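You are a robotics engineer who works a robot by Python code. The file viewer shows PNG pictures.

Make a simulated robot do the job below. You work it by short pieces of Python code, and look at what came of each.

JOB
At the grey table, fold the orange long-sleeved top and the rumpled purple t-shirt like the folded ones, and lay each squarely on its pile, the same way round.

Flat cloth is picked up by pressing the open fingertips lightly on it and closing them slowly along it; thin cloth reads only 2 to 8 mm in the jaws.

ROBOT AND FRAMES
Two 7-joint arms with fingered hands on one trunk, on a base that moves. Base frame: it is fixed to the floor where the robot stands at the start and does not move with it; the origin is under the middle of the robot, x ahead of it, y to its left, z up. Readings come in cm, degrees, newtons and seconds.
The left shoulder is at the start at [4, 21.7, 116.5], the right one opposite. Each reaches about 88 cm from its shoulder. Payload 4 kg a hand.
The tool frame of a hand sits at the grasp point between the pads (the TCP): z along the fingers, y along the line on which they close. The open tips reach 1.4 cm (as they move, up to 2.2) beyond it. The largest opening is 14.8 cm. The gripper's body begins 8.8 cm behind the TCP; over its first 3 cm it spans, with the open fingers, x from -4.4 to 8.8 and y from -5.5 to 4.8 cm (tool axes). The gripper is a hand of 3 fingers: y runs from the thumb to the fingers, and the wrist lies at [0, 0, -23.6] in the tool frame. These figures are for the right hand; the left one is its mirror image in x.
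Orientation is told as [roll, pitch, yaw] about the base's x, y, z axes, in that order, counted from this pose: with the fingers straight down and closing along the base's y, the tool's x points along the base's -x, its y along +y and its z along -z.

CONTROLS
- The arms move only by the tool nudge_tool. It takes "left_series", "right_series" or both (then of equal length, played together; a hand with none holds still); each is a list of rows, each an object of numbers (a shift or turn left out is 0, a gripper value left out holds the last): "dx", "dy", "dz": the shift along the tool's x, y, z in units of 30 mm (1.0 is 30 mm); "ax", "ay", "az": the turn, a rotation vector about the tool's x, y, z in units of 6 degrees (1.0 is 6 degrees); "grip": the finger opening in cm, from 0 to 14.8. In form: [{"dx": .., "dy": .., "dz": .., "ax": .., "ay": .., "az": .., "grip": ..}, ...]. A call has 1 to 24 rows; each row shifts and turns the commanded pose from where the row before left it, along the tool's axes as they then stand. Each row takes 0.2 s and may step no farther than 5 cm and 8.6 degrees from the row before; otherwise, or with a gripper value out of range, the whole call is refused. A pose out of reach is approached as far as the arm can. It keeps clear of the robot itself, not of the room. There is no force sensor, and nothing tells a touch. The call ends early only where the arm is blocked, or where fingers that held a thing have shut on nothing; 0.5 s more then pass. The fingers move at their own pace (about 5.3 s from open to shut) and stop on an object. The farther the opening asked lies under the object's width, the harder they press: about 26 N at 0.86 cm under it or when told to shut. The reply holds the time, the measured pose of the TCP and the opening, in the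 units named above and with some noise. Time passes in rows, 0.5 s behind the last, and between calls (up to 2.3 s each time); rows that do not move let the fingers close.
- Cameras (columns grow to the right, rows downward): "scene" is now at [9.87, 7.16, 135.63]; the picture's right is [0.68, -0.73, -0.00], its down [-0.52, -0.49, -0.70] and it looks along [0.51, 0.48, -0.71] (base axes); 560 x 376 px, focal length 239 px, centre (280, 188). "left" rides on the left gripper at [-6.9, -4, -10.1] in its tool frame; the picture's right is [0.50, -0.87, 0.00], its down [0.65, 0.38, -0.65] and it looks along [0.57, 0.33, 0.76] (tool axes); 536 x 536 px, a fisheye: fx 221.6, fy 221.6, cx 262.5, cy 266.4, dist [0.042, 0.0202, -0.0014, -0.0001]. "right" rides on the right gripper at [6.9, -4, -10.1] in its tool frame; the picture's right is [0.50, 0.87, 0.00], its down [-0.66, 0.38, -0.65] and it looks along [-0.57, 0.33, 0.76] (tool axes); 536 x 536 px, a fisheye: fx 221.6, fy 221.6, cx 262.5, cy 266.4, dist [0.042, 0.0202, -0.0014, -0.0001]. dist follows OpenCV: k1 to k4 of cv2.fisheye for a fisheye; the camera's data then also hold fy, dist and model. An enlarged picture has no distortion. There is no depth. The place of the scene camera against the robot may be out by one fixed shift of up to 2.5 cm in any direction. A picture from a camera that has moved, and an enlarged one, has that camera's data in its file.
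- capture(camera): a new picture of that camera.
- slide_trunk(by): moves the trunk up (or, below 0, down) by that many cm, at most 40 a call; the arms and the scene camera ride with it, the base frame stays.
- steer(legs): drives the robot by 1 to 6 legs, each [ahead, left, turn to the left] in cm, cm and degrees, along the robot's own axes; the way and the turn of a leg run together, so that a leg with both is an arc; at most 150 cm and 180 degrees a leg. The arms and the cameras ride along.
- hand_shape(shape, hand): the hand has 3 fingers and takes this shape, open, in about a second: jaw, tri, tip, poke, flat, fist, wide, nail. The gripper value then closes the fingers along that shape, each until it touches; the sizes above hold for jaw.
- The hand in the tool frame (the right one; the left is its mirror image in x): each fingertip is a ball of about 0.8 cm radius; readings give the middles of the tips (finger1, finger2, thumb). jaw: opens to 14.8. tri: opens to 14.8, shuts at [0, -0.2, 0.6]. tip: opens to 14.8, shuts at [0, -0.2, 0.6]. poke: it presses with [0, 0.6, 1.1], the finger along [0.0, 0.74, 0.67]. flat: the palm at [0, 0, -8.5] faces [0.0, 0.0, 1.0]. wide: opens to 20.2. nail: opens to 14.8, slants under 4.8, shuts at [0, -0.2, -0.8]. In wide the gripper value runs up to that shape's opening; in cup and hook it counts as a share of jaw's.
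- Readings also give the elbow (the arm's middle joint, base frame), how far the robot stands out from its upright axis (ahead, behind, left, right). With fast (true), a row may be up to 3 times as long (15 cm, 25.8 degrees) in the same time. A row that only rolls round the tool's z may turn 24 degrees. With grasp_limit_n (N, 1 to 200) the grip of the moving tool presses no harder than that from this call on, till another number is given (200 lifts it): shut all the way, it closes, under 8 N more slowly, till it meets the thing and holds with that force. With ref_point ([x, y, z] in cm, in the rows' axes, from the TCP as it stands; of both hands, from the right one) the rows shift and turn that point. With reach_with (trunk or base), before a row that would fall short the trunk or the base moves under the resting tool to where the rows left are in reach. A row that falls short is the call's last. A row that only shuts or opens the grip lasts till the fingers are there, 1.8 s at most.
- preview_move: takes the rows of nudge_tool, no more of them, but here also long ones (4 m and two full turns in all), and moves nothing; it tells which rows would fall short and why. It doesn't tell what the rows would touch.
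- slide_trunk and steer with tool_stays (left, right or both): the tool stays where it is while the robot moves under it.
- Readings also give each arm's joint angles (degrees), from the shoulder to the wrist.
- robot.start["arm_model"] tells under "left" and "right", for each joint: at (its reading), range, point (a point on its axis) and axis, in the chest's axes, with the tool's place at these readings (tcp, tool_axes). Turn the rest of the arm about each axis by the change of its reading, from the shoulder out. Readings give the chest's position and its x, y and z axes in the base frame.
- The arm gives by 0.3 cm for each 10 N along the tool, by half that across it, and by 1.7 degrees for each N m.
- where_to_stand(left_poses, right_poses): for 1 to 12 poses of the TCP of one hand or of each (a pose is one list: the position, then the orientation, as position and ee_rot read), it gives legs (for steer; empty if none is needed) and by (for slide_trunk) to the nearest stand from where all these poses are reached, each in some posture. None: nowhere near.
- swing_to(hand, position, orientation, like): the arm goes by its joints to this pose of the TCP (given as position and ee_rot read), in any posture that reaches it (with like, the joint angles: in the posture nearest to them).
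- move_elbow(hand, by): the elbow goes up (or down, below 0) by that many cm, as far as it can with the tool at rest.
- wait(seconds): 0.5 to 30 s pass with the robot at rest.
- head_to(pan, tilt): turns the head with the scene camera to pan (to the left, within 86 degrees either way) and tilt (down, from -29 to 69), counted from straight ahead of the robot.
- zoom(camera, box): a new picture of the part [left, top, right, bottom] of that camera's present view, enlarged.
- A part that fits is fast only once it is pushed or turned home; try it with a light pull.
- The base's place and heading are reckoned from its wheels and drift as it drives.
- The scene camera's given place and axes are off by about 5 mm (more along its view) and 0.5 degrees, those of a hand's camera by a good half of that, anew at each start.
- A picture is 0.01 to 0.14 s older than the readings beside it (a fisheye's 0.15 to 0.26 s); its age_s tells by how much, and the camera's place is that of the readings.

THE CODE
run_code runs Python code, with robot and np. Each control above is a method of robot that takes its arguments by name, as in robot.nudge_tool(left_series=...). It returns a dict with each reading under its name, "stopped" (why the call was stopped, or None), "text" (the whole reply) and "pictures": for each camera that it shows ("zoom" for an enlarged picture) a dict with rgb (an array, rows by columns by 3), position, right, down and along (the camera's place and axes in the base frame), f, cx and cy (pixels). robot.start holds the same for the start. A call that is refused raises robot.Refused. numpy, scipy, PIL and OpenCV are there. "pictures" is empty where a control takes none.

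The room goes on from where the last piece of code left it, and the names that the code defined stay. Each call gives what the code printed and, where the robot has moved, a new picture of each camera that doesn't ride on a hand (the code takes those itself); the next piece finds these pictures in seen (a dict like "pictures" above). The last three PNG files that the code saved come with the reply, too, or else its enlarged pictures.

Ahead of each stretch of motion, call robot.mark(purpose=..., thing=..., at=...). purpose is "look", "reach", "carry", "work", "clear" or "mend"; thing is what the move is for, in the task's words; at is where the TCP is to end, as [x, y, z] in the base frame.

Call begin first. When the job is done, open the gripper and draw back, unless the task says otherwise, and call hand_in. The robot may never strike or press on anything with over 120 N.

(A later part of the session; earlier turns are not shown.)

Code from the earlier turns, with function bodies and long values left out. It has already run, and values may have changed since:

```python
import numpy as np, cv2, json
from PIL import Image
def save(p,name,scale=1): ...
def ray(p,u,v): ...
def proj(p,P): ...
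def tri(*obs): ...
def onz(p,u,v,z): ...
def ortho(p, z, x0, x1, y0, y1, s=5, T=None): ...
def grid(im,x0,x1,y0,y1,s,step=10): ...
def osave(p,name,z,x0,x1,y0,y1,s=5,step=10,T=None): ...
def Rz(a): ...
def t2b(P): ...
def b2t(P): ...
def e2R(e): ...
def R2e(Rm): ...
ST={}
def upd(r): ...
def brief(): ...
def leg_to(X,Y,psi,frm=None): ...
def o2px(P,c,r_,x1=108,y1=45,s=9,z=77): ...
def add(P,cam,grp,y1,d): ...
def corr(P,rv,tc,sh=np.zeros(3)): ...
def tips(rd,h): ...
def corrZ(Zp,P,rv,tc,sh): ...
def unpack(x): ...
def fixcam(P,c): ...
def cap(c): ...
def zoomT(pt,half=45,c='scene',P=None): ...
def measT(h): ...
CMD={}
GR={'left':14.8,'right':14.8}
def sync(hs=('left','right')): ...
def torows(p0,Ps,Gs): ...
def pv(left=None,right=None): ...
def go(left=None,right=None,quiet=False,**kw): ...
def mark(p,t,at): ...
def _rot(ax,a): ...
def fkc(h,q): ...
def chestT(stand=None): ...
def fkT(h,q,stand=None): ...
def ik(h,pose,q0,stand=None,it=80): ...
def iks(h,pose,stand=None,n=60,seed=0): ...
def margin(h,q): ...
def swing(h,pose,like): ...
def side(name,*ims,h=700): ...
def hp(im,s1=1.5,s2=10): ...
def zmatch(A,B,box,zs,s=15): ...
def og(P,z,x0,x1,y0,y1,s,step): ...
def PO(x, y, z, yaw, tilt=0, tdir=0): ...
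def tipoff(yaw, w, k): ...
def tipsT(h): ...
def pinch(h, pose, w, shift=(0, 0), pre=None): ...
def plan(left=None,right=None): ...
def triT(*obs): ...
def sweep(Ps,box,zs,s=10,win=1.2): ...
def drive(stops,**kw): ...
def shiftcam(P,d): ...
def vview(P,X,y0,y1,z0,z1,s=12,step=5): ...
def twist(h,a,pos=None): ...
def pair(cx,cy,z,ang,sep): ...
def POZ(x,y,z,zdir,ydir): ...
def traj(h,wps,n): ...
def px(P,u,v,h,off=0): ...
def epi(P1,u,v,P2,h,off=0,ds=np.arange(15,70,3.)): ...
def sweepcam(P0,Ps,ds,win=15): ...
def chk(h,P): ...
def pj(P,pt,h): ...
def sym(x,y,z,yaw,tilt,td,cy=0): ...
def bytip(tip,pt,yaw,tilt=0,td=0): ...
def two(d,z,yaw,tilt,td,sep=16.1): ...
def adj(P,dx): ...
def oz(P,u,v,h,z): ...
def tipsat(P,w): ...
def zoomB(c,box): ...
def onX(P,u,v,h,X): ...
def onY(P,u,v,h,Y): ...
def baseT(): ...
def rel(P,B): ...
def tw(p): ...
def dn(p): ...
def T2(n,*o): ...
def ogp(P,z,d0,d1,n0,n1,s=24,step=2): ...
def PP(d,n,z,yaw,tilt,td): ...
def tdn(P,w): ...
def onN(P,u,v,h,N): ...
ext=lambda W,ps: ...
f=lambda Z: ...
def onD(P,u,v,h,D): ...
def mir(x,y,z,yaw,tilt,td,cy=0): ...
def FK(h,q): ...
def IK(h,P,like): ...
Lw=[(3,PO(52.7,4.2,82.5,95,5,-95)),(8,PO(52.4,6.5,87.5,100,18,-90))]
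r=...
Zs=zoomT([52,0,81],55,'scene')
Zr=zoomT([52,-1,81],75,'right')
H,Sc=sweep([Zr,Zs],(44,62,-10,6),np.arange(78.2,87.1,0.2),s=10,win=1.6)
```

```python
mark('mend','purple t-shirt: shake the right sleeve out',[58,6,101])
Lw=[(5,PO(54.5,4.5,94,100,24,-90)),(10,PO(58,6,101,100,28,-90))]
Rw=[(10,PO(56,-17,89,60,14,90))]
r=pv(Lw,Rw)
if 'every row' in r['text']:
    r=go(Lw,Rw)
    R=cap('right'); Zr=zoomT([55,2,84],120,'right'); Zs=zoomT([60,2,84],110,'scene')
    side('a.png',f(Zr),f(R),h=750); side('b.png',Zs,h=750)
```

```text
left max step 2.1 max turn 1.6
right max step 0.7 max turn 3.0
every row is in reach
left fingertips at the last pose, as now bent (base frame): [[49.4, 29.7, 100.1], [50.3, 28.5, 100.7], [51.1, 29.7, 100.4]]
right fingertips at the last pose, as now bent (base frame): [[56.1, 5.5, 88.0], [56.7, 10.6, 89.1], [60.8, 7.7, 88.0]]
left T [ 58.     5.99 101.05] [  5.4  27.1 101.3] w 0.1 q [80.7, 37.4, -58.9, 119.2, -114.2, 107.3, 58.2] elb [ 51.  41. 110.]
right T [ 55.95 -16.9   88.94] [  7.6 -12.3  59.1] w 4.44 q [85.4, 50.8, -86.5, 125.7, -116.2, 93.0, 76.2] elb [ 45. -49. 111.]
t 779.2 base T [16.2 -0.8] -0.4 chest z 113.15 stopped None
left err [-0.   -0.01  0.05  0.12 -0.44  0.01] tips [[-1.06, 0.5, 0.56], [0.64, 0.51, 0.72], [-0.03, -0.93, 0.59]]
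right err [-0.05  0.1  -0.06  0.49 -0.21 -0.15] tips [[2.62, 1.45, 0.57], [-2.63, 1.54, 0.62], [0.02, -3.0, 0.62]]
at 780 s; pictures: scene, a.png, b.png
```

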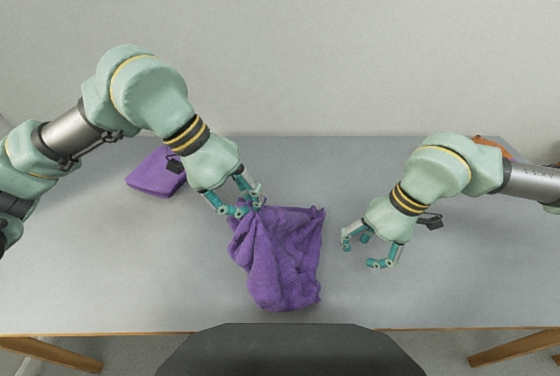

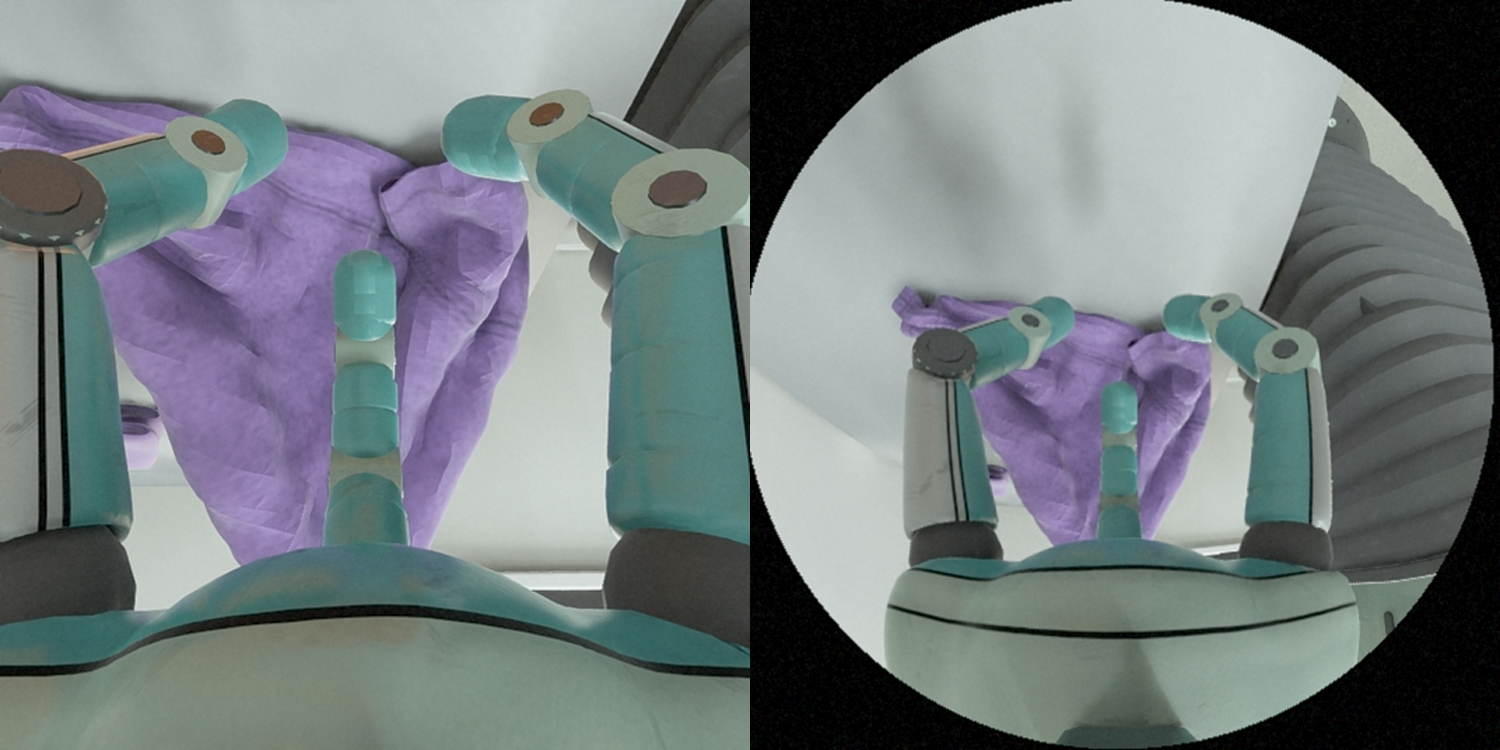

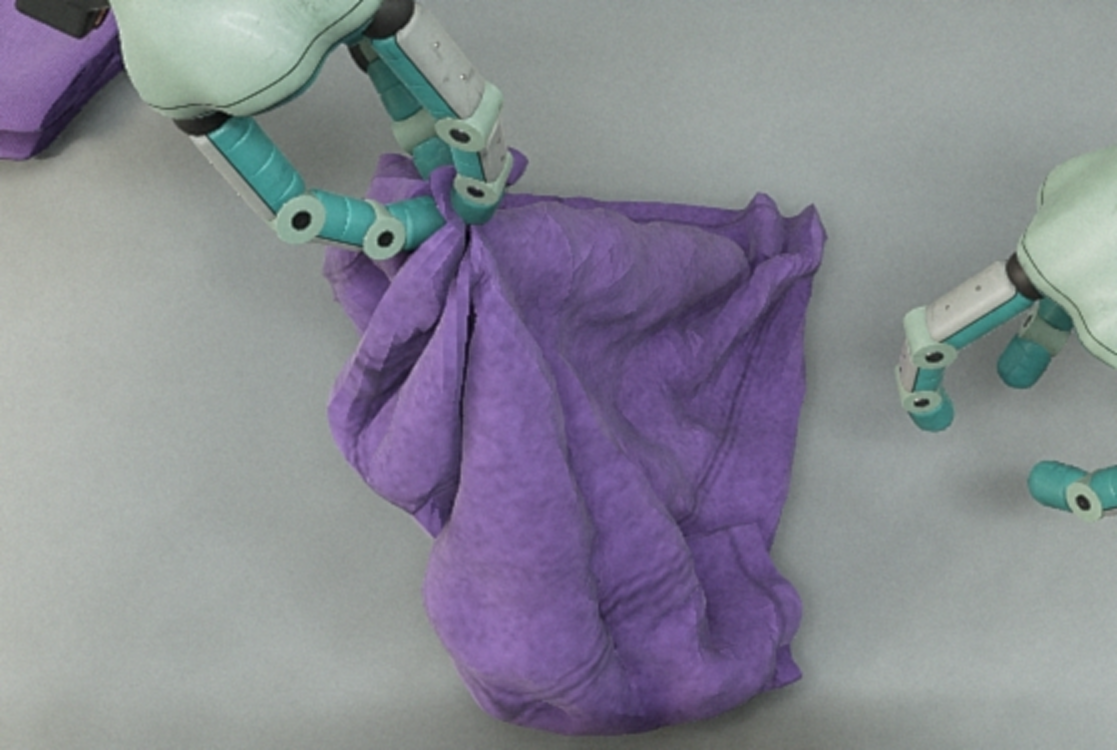

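```python
Lw=[(6,PO(60,14,93,100,24,-90)),(9,PO(60.5,17,88,100,20,-90)),(14,PO(60.5,24.5,81.6,100,14,-90))]
Rw=[(14,PO(53,-9,89,70,12,90))]
r=pv(Lw,Rw)
if 'every row' in r['text']:
    r=go(Lw,Rw)
    R=cap('right'); L=cap('left'); Zr=zoomT([53,0,79],110,'right'); Zs=zoomT([60,8,80],120,'scene')
    side('a.png',f(L),f(Zr),h=750); side('b.png',Zs,h=750)
```

```text
left max step 2.6 max turn 1.6
right max step 0.9 max turn 1.1
every row is in reach
left fingertips at the last pose, as now bent (base frame): [[44.0, 47.8, 80.9], [44.9, 46.5, 81.2], [45.7, 47.8, 81.1]]
right fingertips at the last pose, as now bent (base frame): [[50.5, 11.3, 88.0], [50.2, 16.4, 89.0], [54.8, 14.2, 88.2]]
left T [60.53 24.68 81.66] [  2.5  13.6 100. ] w 0.1 q [64.9, 57.7, -72.1, 111.8, -124.4, 96.5, 32.1] elb [ 41.  50. 105.]
right T [52.95 -8.84 89.02] [  4.4 -11.2  69.3] w 4.44 q [87.1, 36.6, -88.6, 130.1, -121.3, 94.8, 84.7] elb [ 51. -42. 112.]
t 783.2 base T [16.2 -0.8] -0.4 chest z 113.22 stopped None
left err [ 0.03  0.18  0.06  0.02 -0.18 -0.3 ] tips [[-1.06, 0.5, 0.56], [0.64, 0.51, 0.72], [-0.03, -0.93, 0.59]]
right err [-0.05  0.16  0.02  0.24  0.07 -0.29] tips [[2.62, 1.45, 0.57], [-2.63, 1.54, 0.62], [0.02, -3.0, 0.62]]
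at 783 s; pictures: scene, a.png, b.png
```

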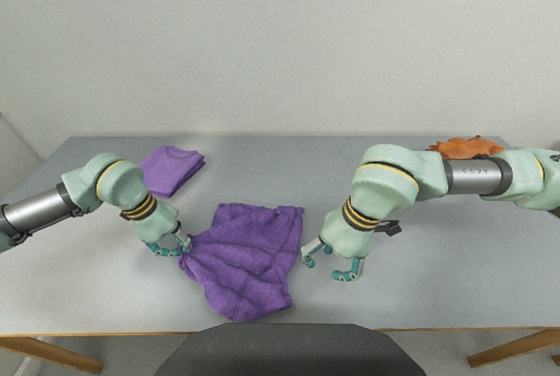

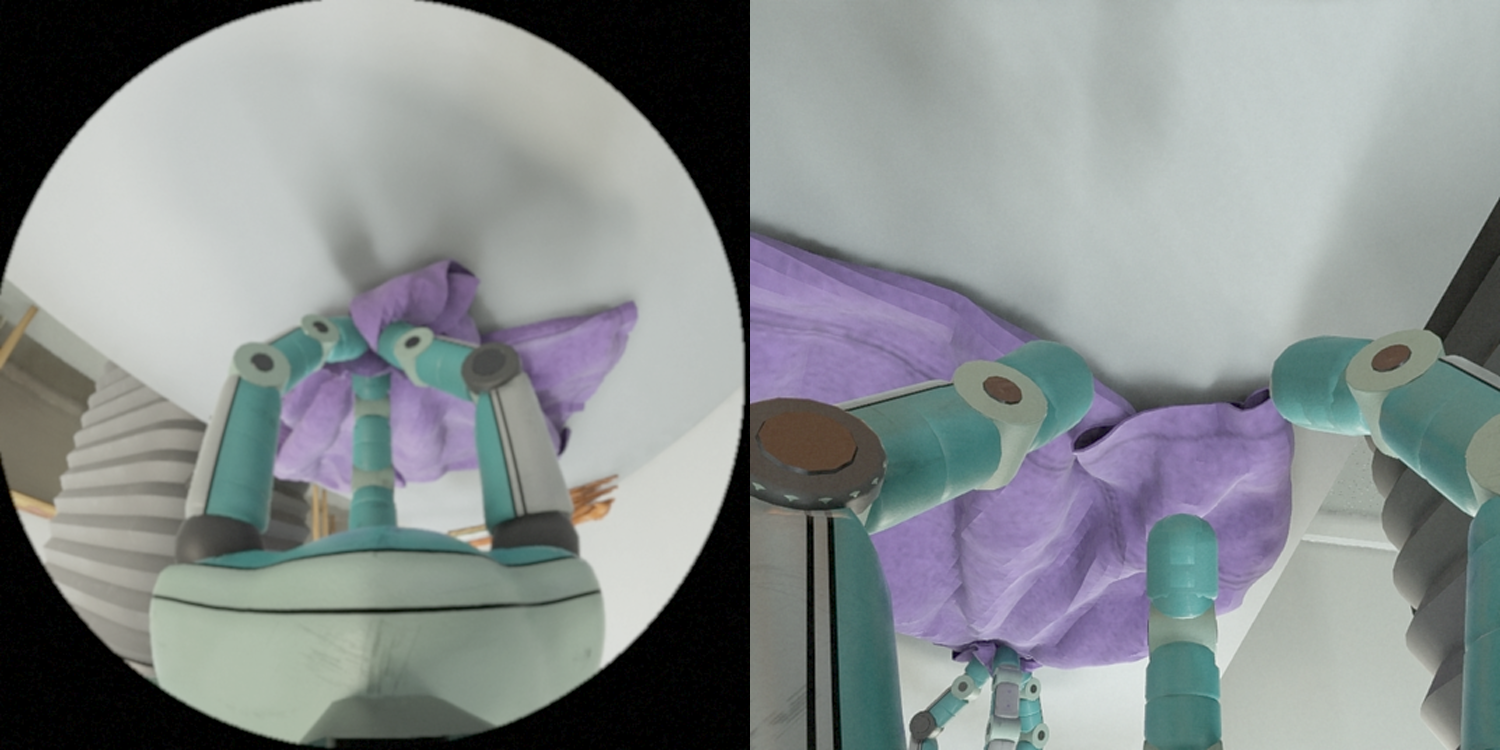

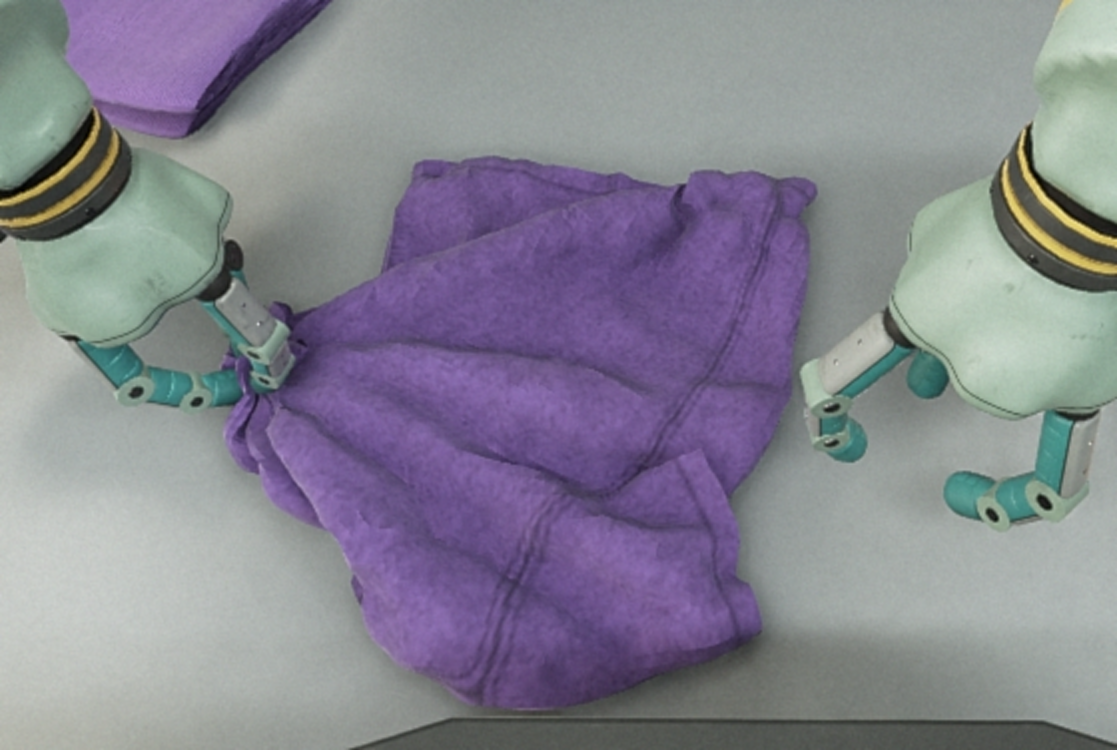

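```python
side('a.png',np.asarray(og(Zs,79,40,82,-14,32,19,2)),h=798)
side('b.png',np.asarray(og(Zr,79,42,62,-10,12,36,2)),h=720)
print(triT(px(Zr,1265-750,392,750),px(Zs,760,630,750)),triT(px(Zr,1075-750,447,750),px(Zs,700,450,750)))
```

```text
(array([47.8, -2. , 78.7]), [0.38, 0.38]) (array([55.5,  0.6, 80.9]), [0.09, 0.09])
at 783 s; pictures: a.png, b.png
```

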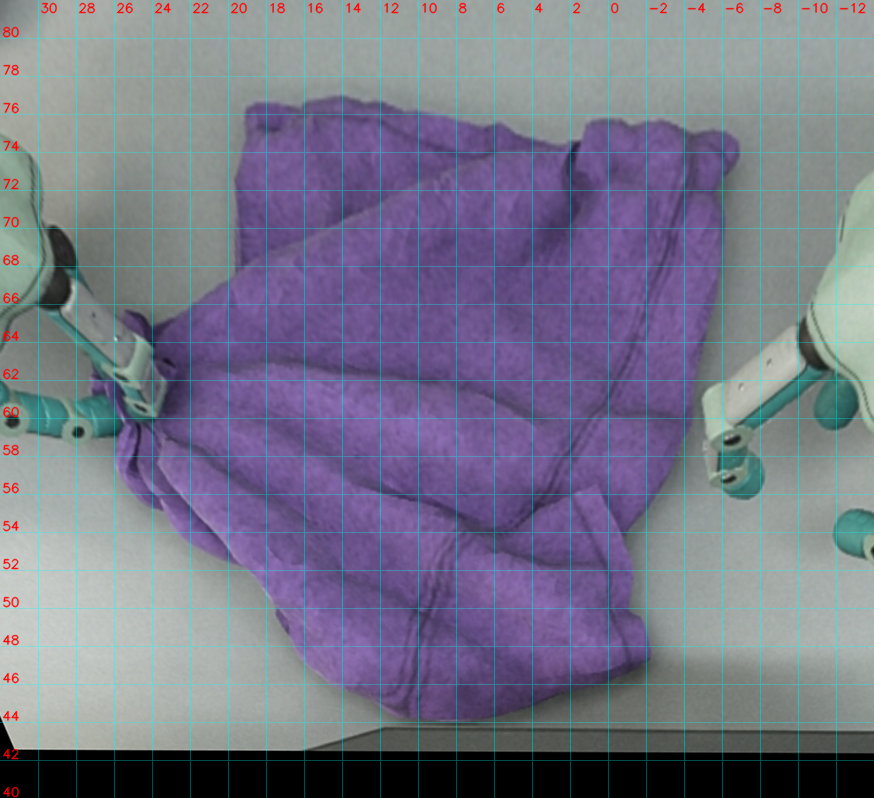

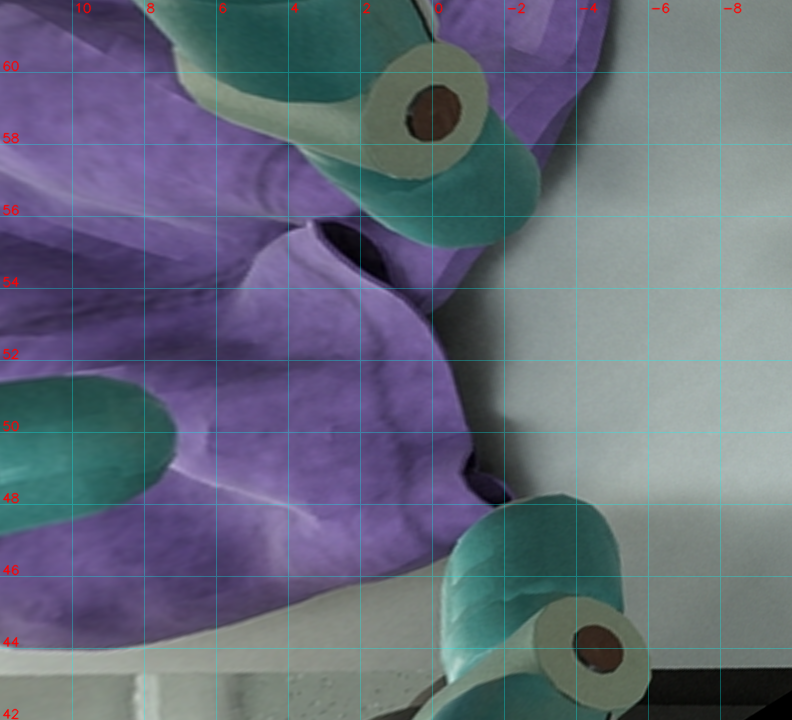

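```python
brief()
```

```text
left T [60.53 24.68 81.66] [  2.5  13.6 100. ] w 0.1 q [64.9, 57.7, -72.1, 111.8, -124.4, 96.5, 32.1] elb [ 41.  50. 105.]
right T [52.95 -8.84 89.02] [  4.4 -11.2  69.3] w 4.44 q [87.1, 36.6, -88.6, 130.1, -121.3, 94.8, 84.7] elb [ 51. -42. 112.]
t 783.2 base T [16.2 -0.8] -0.4 chest z 113.22 stopped None
at 783 s; pictures: none, as the robot has not moved
```

```python
S=cap('scene'); L=cap('left'); R=cap('right')
Z=zoomT([60,8,79],half=110)
side('a.png',f(Z),h=900)
side('b.png',f(L),f(R),h=800)
Image.fromarray(np.asarray(og(Z,79.5,38,84,-20,36,18,2)).astype(np.uint8)).save('c.png')
```

```text
at 783 s; pictures: a.png, b.png, c.png
```

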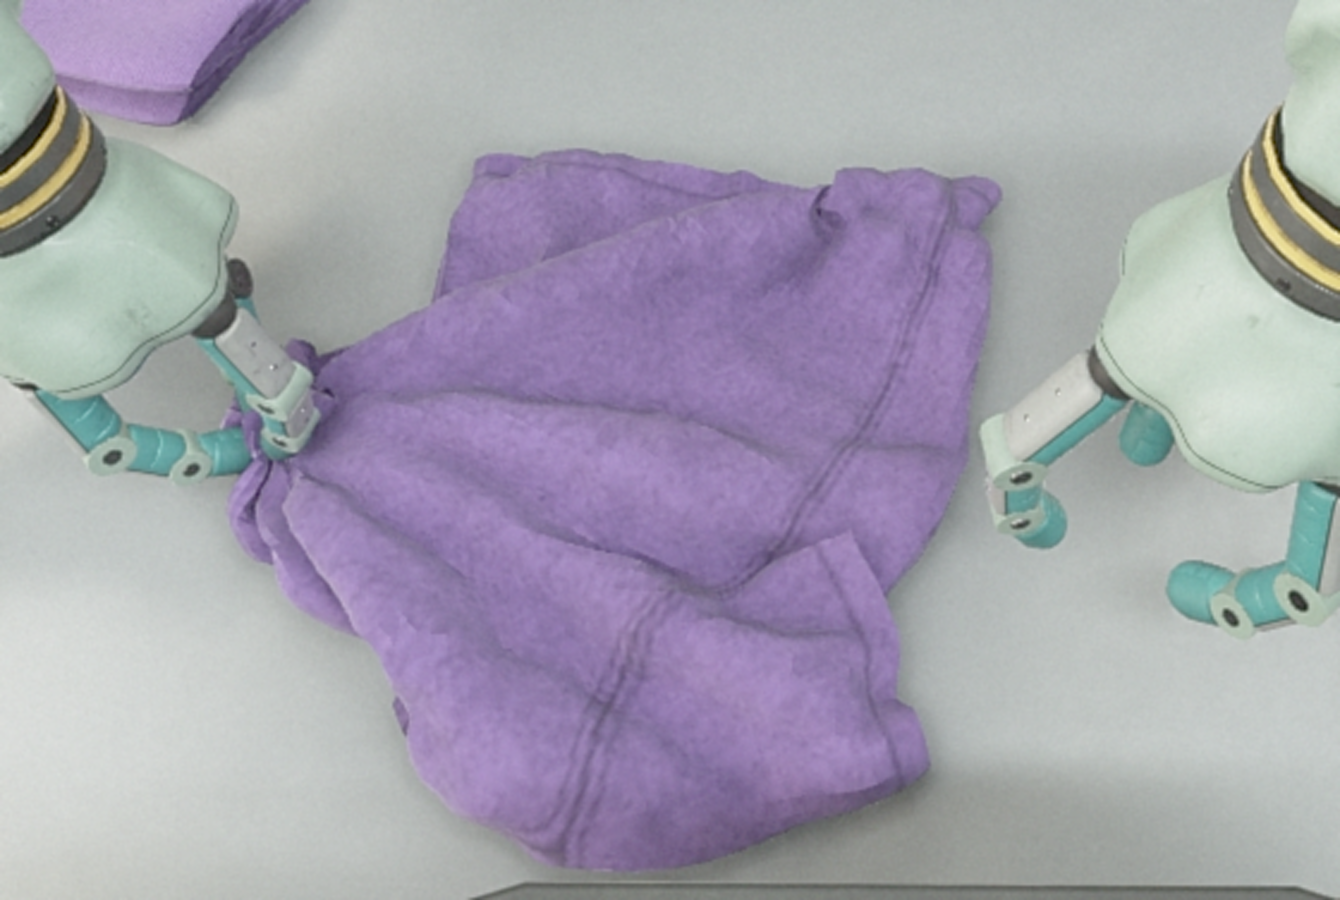

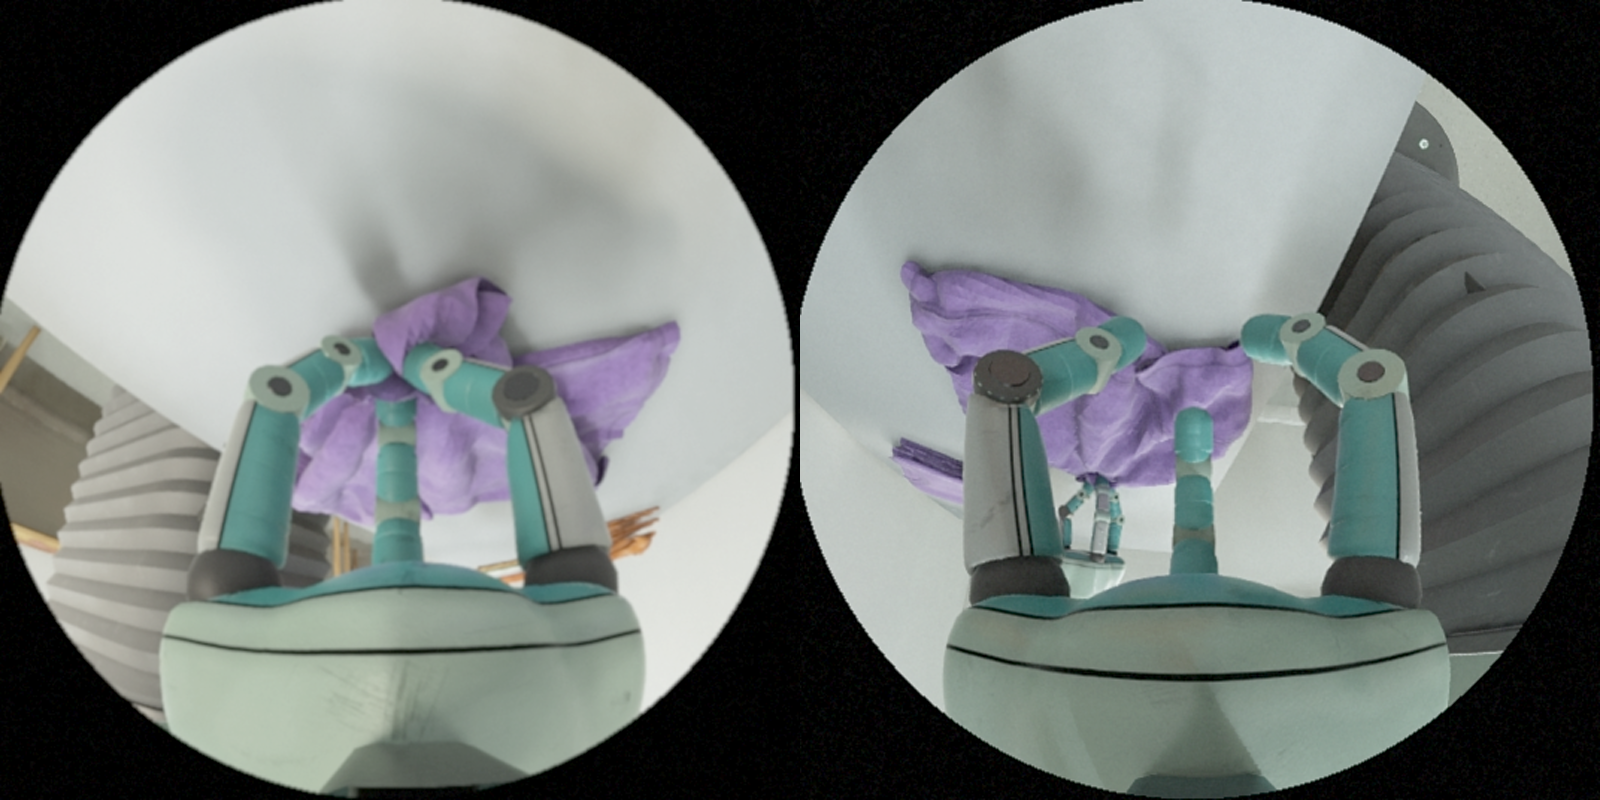

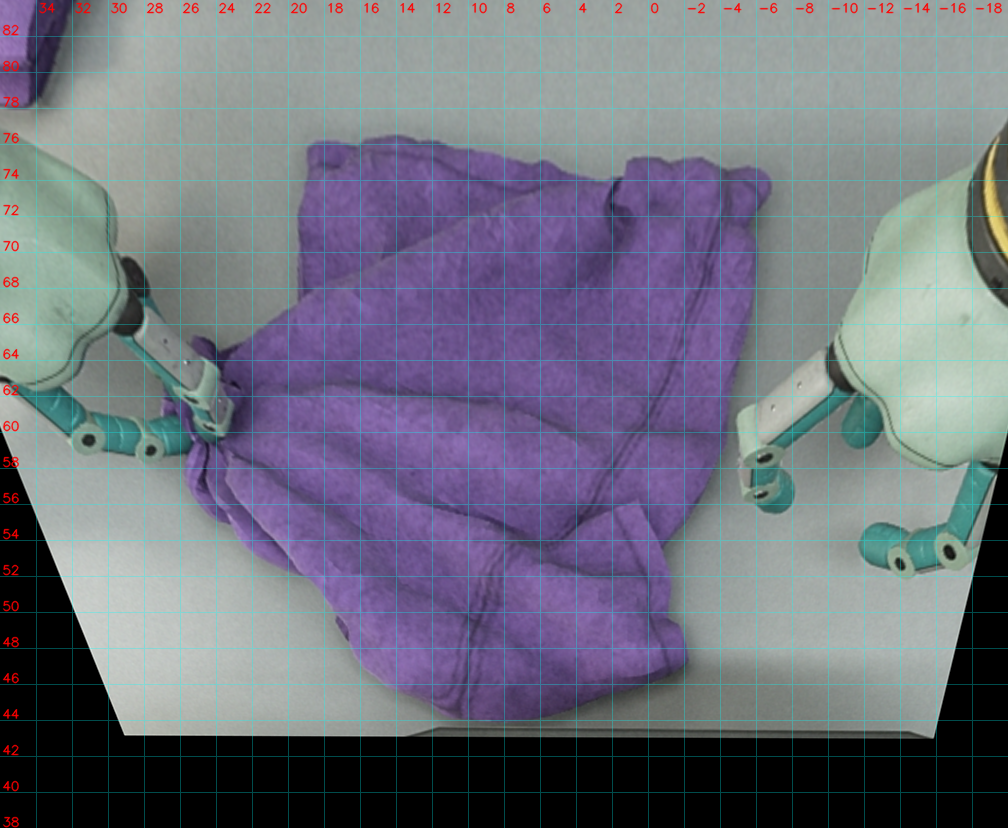

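```python
Zs=zoomT([50,3,79],half=45)
Image.fromarray(np.asarray(og(Zs,78.9,42,60,-8,16,44,1)).astype(np.uint8)).save('c.png')
Pp=PO(48.7,0.7,79.5,70,0,0)
print(tipsat(Pp,3.2))
W=[(6,PO(49,-0.3,83.5,70,2,90),3.2),(10,Pp,3.2)]
r=pv(None,W)
print(IK('right',Pp,ST['right_joint angles']))
```

```text
[[46.9 -0.8 78.9]
 [48.3  3.1 78.9]
 [51.  -0.1 78.9]]
right max step 2.5 max turn 2.3
every row is in reach
right fingertips at the last pose, as now bent (base frame): [[42.6, 18.2, 78.9], [42.2, 23.4, 79.0], [46.9, 21.2, 78.9]]
[  80.48222284   10.1794354  -100.86211038  120.13544534 -135.88334215  101.35592621   99.79438882]
at 783 s; pictures: scene, c.png
```

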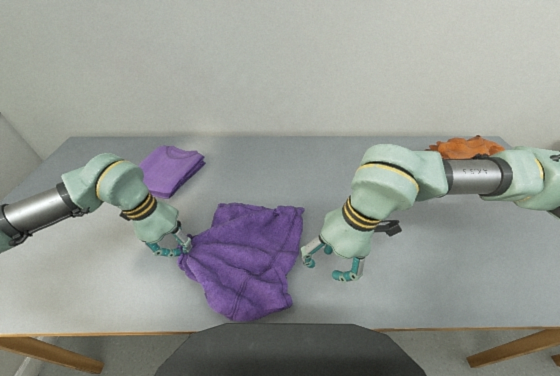

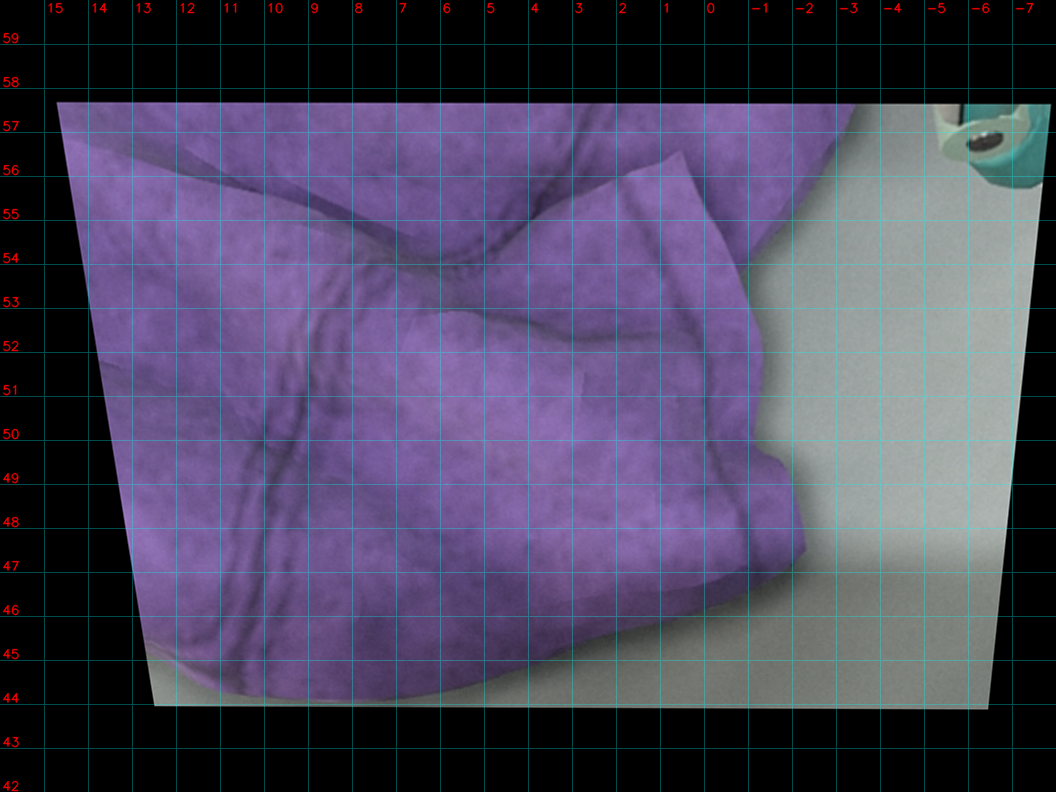

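```python
Pp=PO(48.2,0.9,79.47,70,0,0)
mark('mend','purple t-shirt right sleeve',Pp)
W=[(6,PO(48.6,0.0,83.5,70,2,90),3.2),(10,Pp,3.2)]
go(None,W,quiet=True)
go(None,pinch('right',Pp,3.2,(0.2,0.4))); GR['right']=0
R=cap('right'); Zs=zoomT([50,3,79],half=50)
side('a.png',f(Zs),f(R),h=700)
```

```text
left T [60.51 24.66 81.66] [  2.3  13.6 100. ] w 0.1 q [64.9, 57.6, -72.2, 111.9, -124.6, 96.5, 32.3] elb [ 41.  50. 105.]
right T [48.31  1.43 79.71] [ 0.1  0.1 69.8] w 0.0 q [80.9, 9.1, -100.8, 120.8, -135.7, 101.6, 101.5] elb [ 56. -25. 107.]
t 789.0 base T [16.2 -0.8] -0.4 chest z 113.22 stopped None
right err [-0.09  0.13  0.24  0.1   0.1  -0.2 ] tips [[0.79, 0.58, 0.8], [-0.81, 0.51, 0.69], [-0.07, -0.73, 0.7]]
at 789 s; pictures: scene, a.png
```

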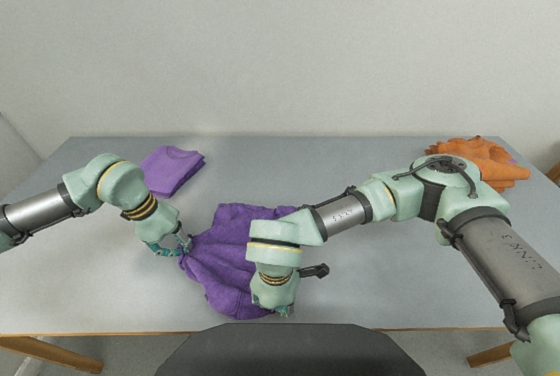

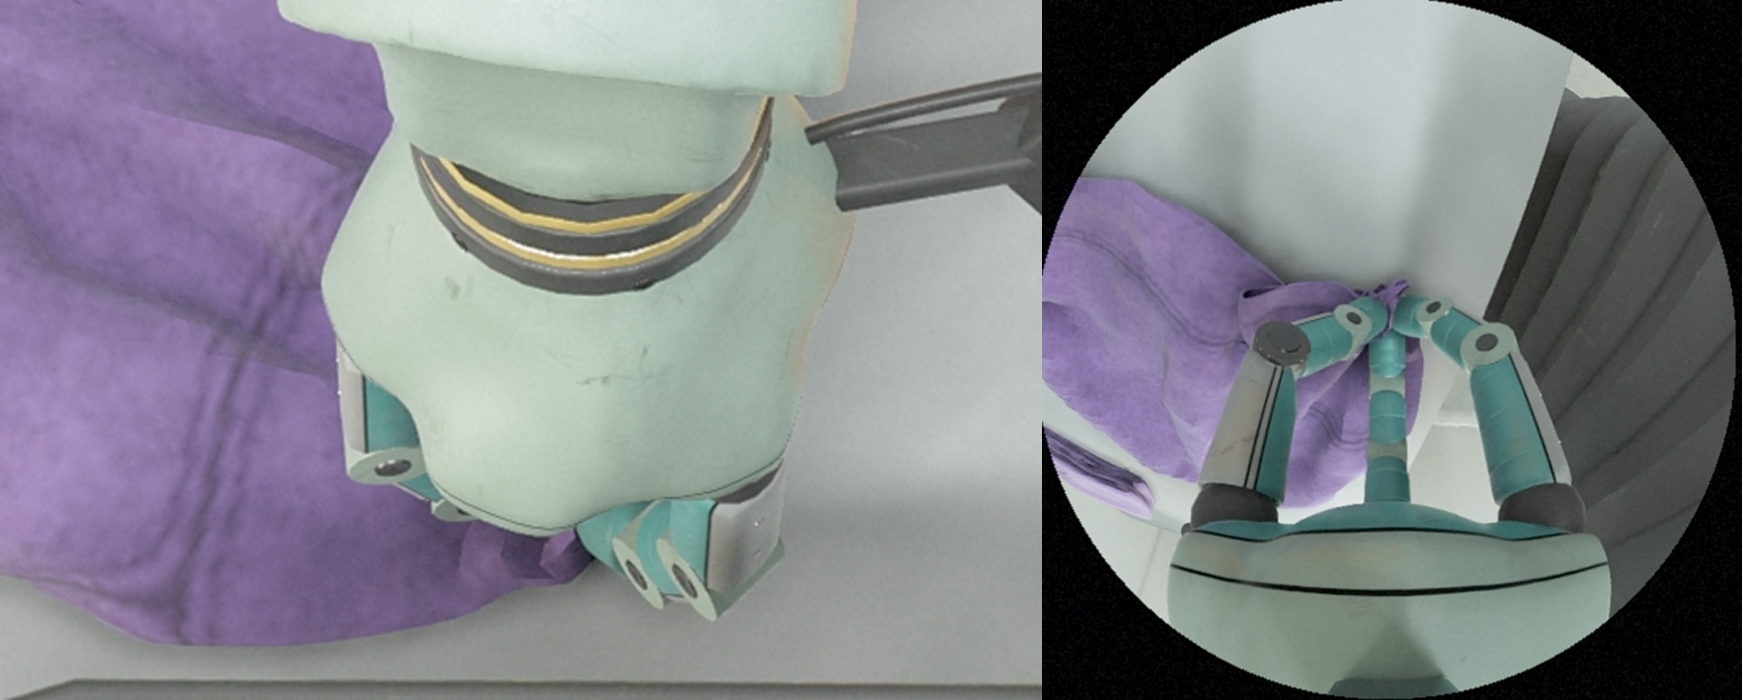

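```python
brief()
Lw=[(1,list(CMD['left']),4.5),(9,PO(60.5,24.5,82.0,100,14,-90),4.5),(15,PO(60,27,91,100,12,-90),4.5),(26,PO(58,29,92,100,12,-90),4.0)]
Rw=[(11,PO(48.4,1.3,79.7,70,0,0)),(15,PO(49.5,-3,83,70,2,90)),(26,PO(53,-20,83.5,70,5,90))]
r=pv(Lw,Rw)
```

```text
left T [60.51 24.66 81.66] [  2.3  13.6 100. ] w 0.1 q [64.9, 57.6, -72.2, 111.9, -124.6, 96.5, 32.3] elb [ 41.  50. 105.]
right T [48.31  1.43 79.71] [ 0.1  0.1 69.8] w 0.0 q [80.9, 9.1, -100.8, 120.8, -135.7, 101.6, 101.5] elb [ 56. -25. 107.]
t 789.0 base T [16.2 -0.8] -0.4 chest z 113.22 stopped None
left max step 2.2 max turn 0.5
right max step 2.1 max turn 0.7
every row is in reach
left fingertips at the last pose, as now bent (base frame): [[39.8, 50.9, 91.4], [40.7, 49.6, 91.6], [41.6, 50.9, 91.5]]
right fingertips at the last pose, as now bent (base frame): [[55.9, 3.1, 82.6], [55.8, 4.7, 82.8], [57.2, 4.0, 82.7]]
at 789 s; pictures: scene
```

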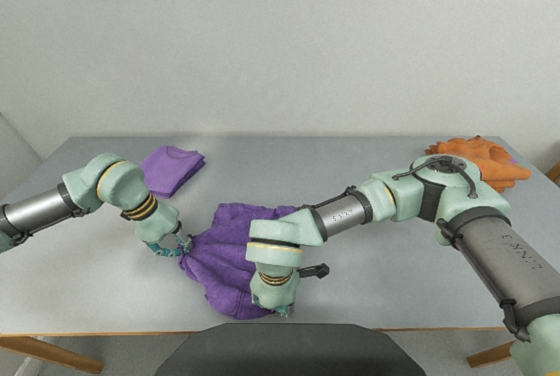

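```python
mark('mend','purple t-shirt',Rw[-1][1])
go(Lw,Rw)
S=cap('scene'); L=cap('left'); R=cap('right')
Z=zoomT([58,3,79],half=115)
side('a.png',f(Z),h=900)
side('b.png',f(L),f(R),h=800)
```

```text
left T [58.06 28.96 92.17] [  2.2  11.8 100. ] w 4.09 q [77.9, 65.5, -70.0, 117.0, -118.8, 110.6, 25.7] elb [ 38.  53. 111.]
right T [ 52.98 -19.98  83.39] [ 2.  -4.4 69.9] w 0.0 q [87.3, 50.5, -100.4, 130.7, -125.8, 91.9, 73.1] elb [ 45. -49. 112.]
t 797.0 base T [16.2 -0.8] -0.4 chest z 113.21 stopped None
left err [ 0.06 -0.04  0.17  0.09 -0.02 -0.22] tips [[-2.34, 1.37, 0.54], [2.46, 1.44, 0.6], [0.03, -2.78, 0.62]]
right err [-0.02  0.02 -0.11  0.29  0.3  -0.03] tips [[0.73, 0.52, 0.76], [-0.81, 0.51, 0.69], [-0.07, -0.73, 0.7]]
at 797 s; pictures: scene, a.png, b.png
```

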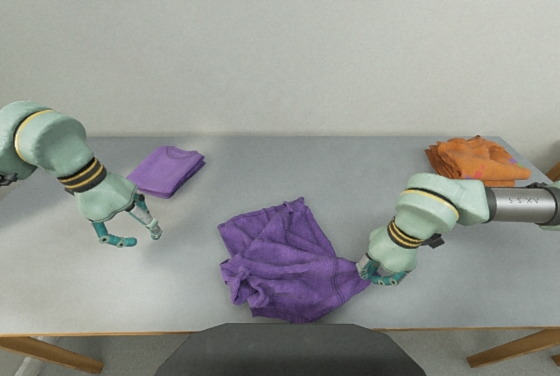

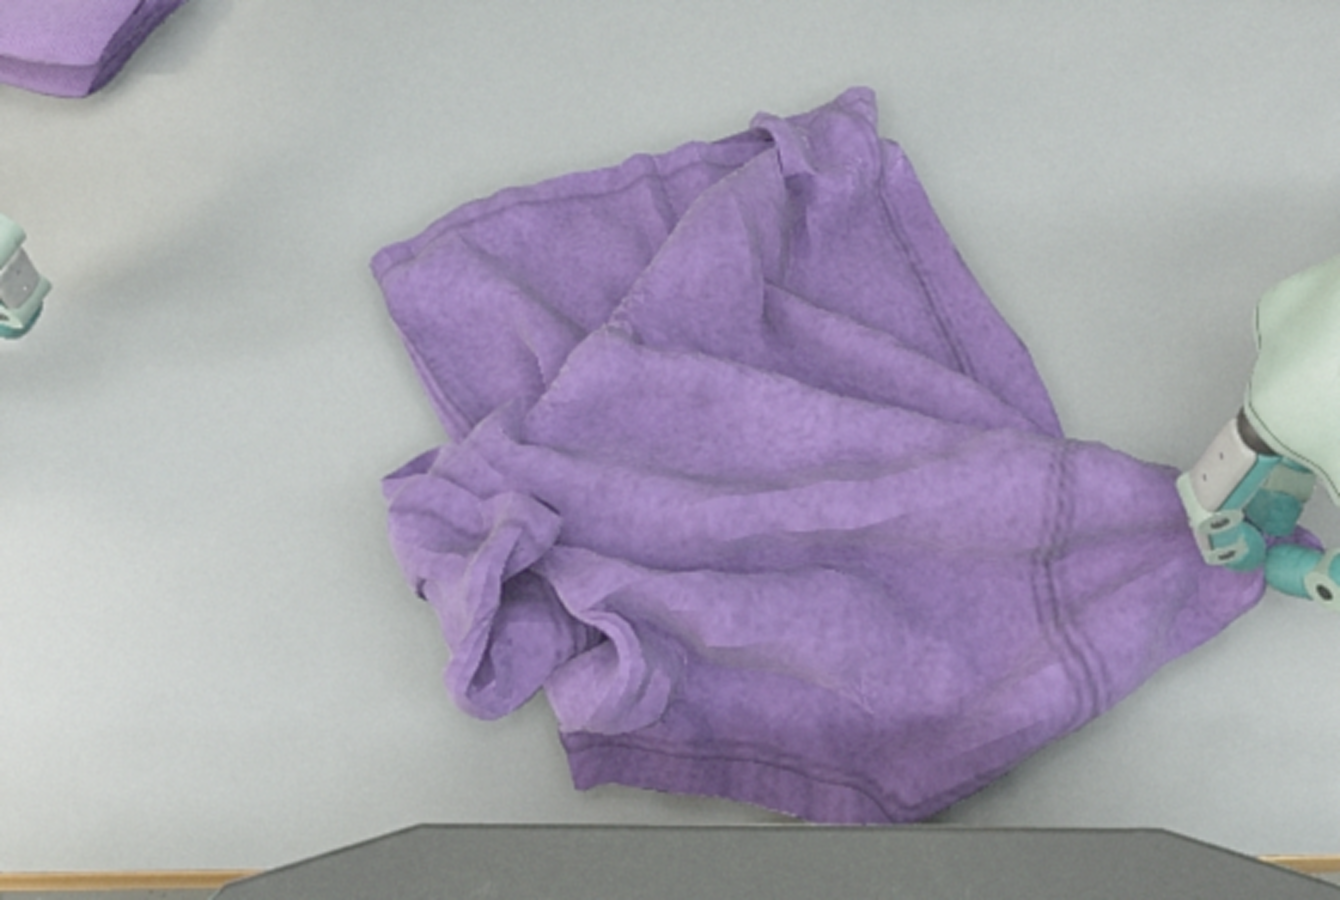

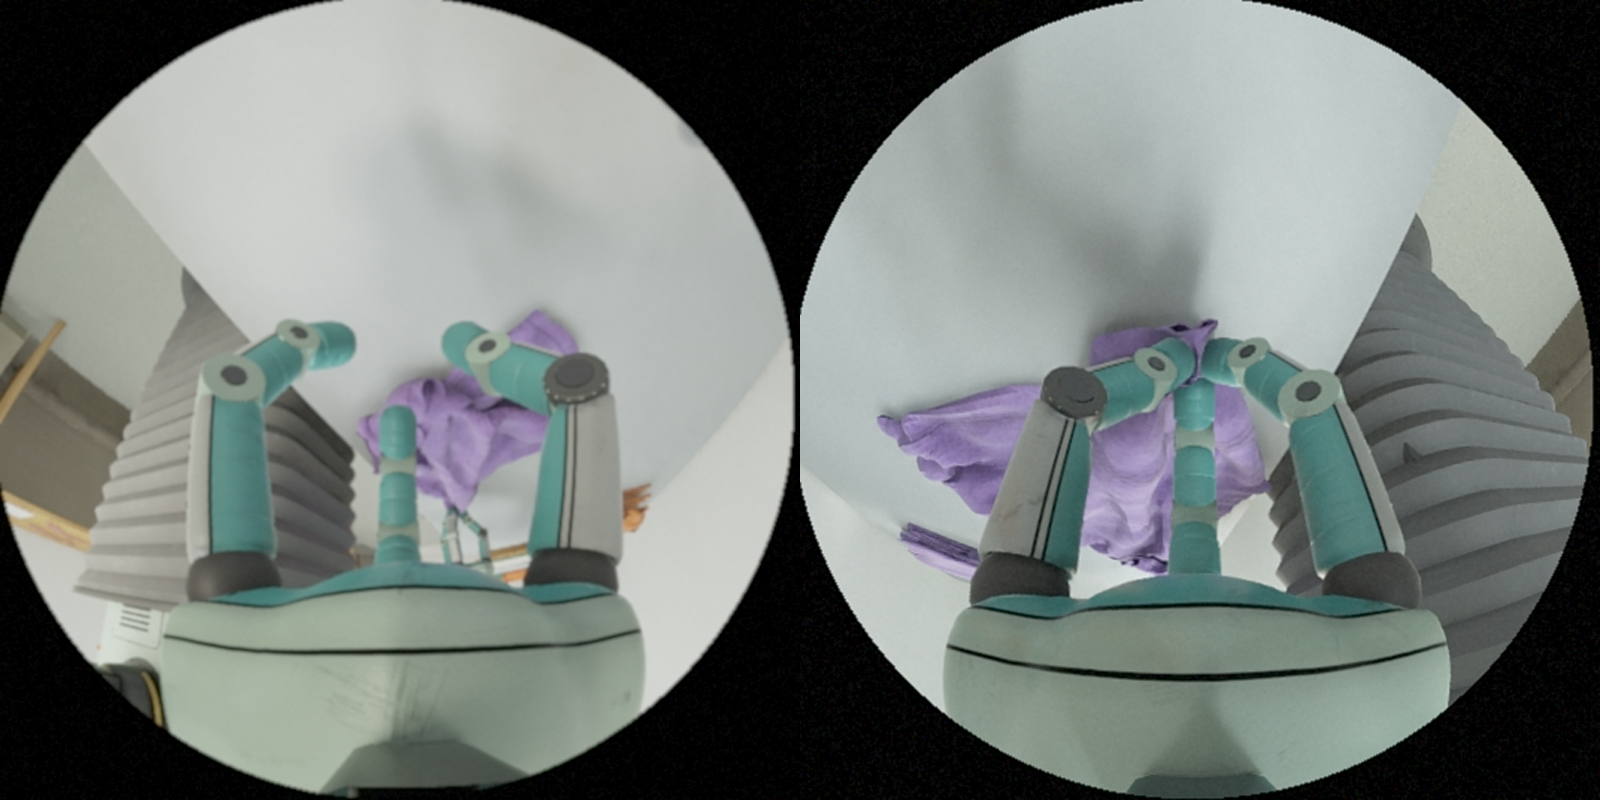

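```python
Z1=zoomT([51.5,9.5,81],half=47)
ZL=zoomT([52,10,81],half=55,c='left')
side('a.png',f(Z1),h=950)
side('b.png',f(ZL),h=950)
Image.fromarray(np.asarray(og(Z,79.5,38,84,-26,24,20,2)).astype(np.uint8)).save('c.png')
```

```text
at 797 s; pictures: a.png, b.png, c.png
```

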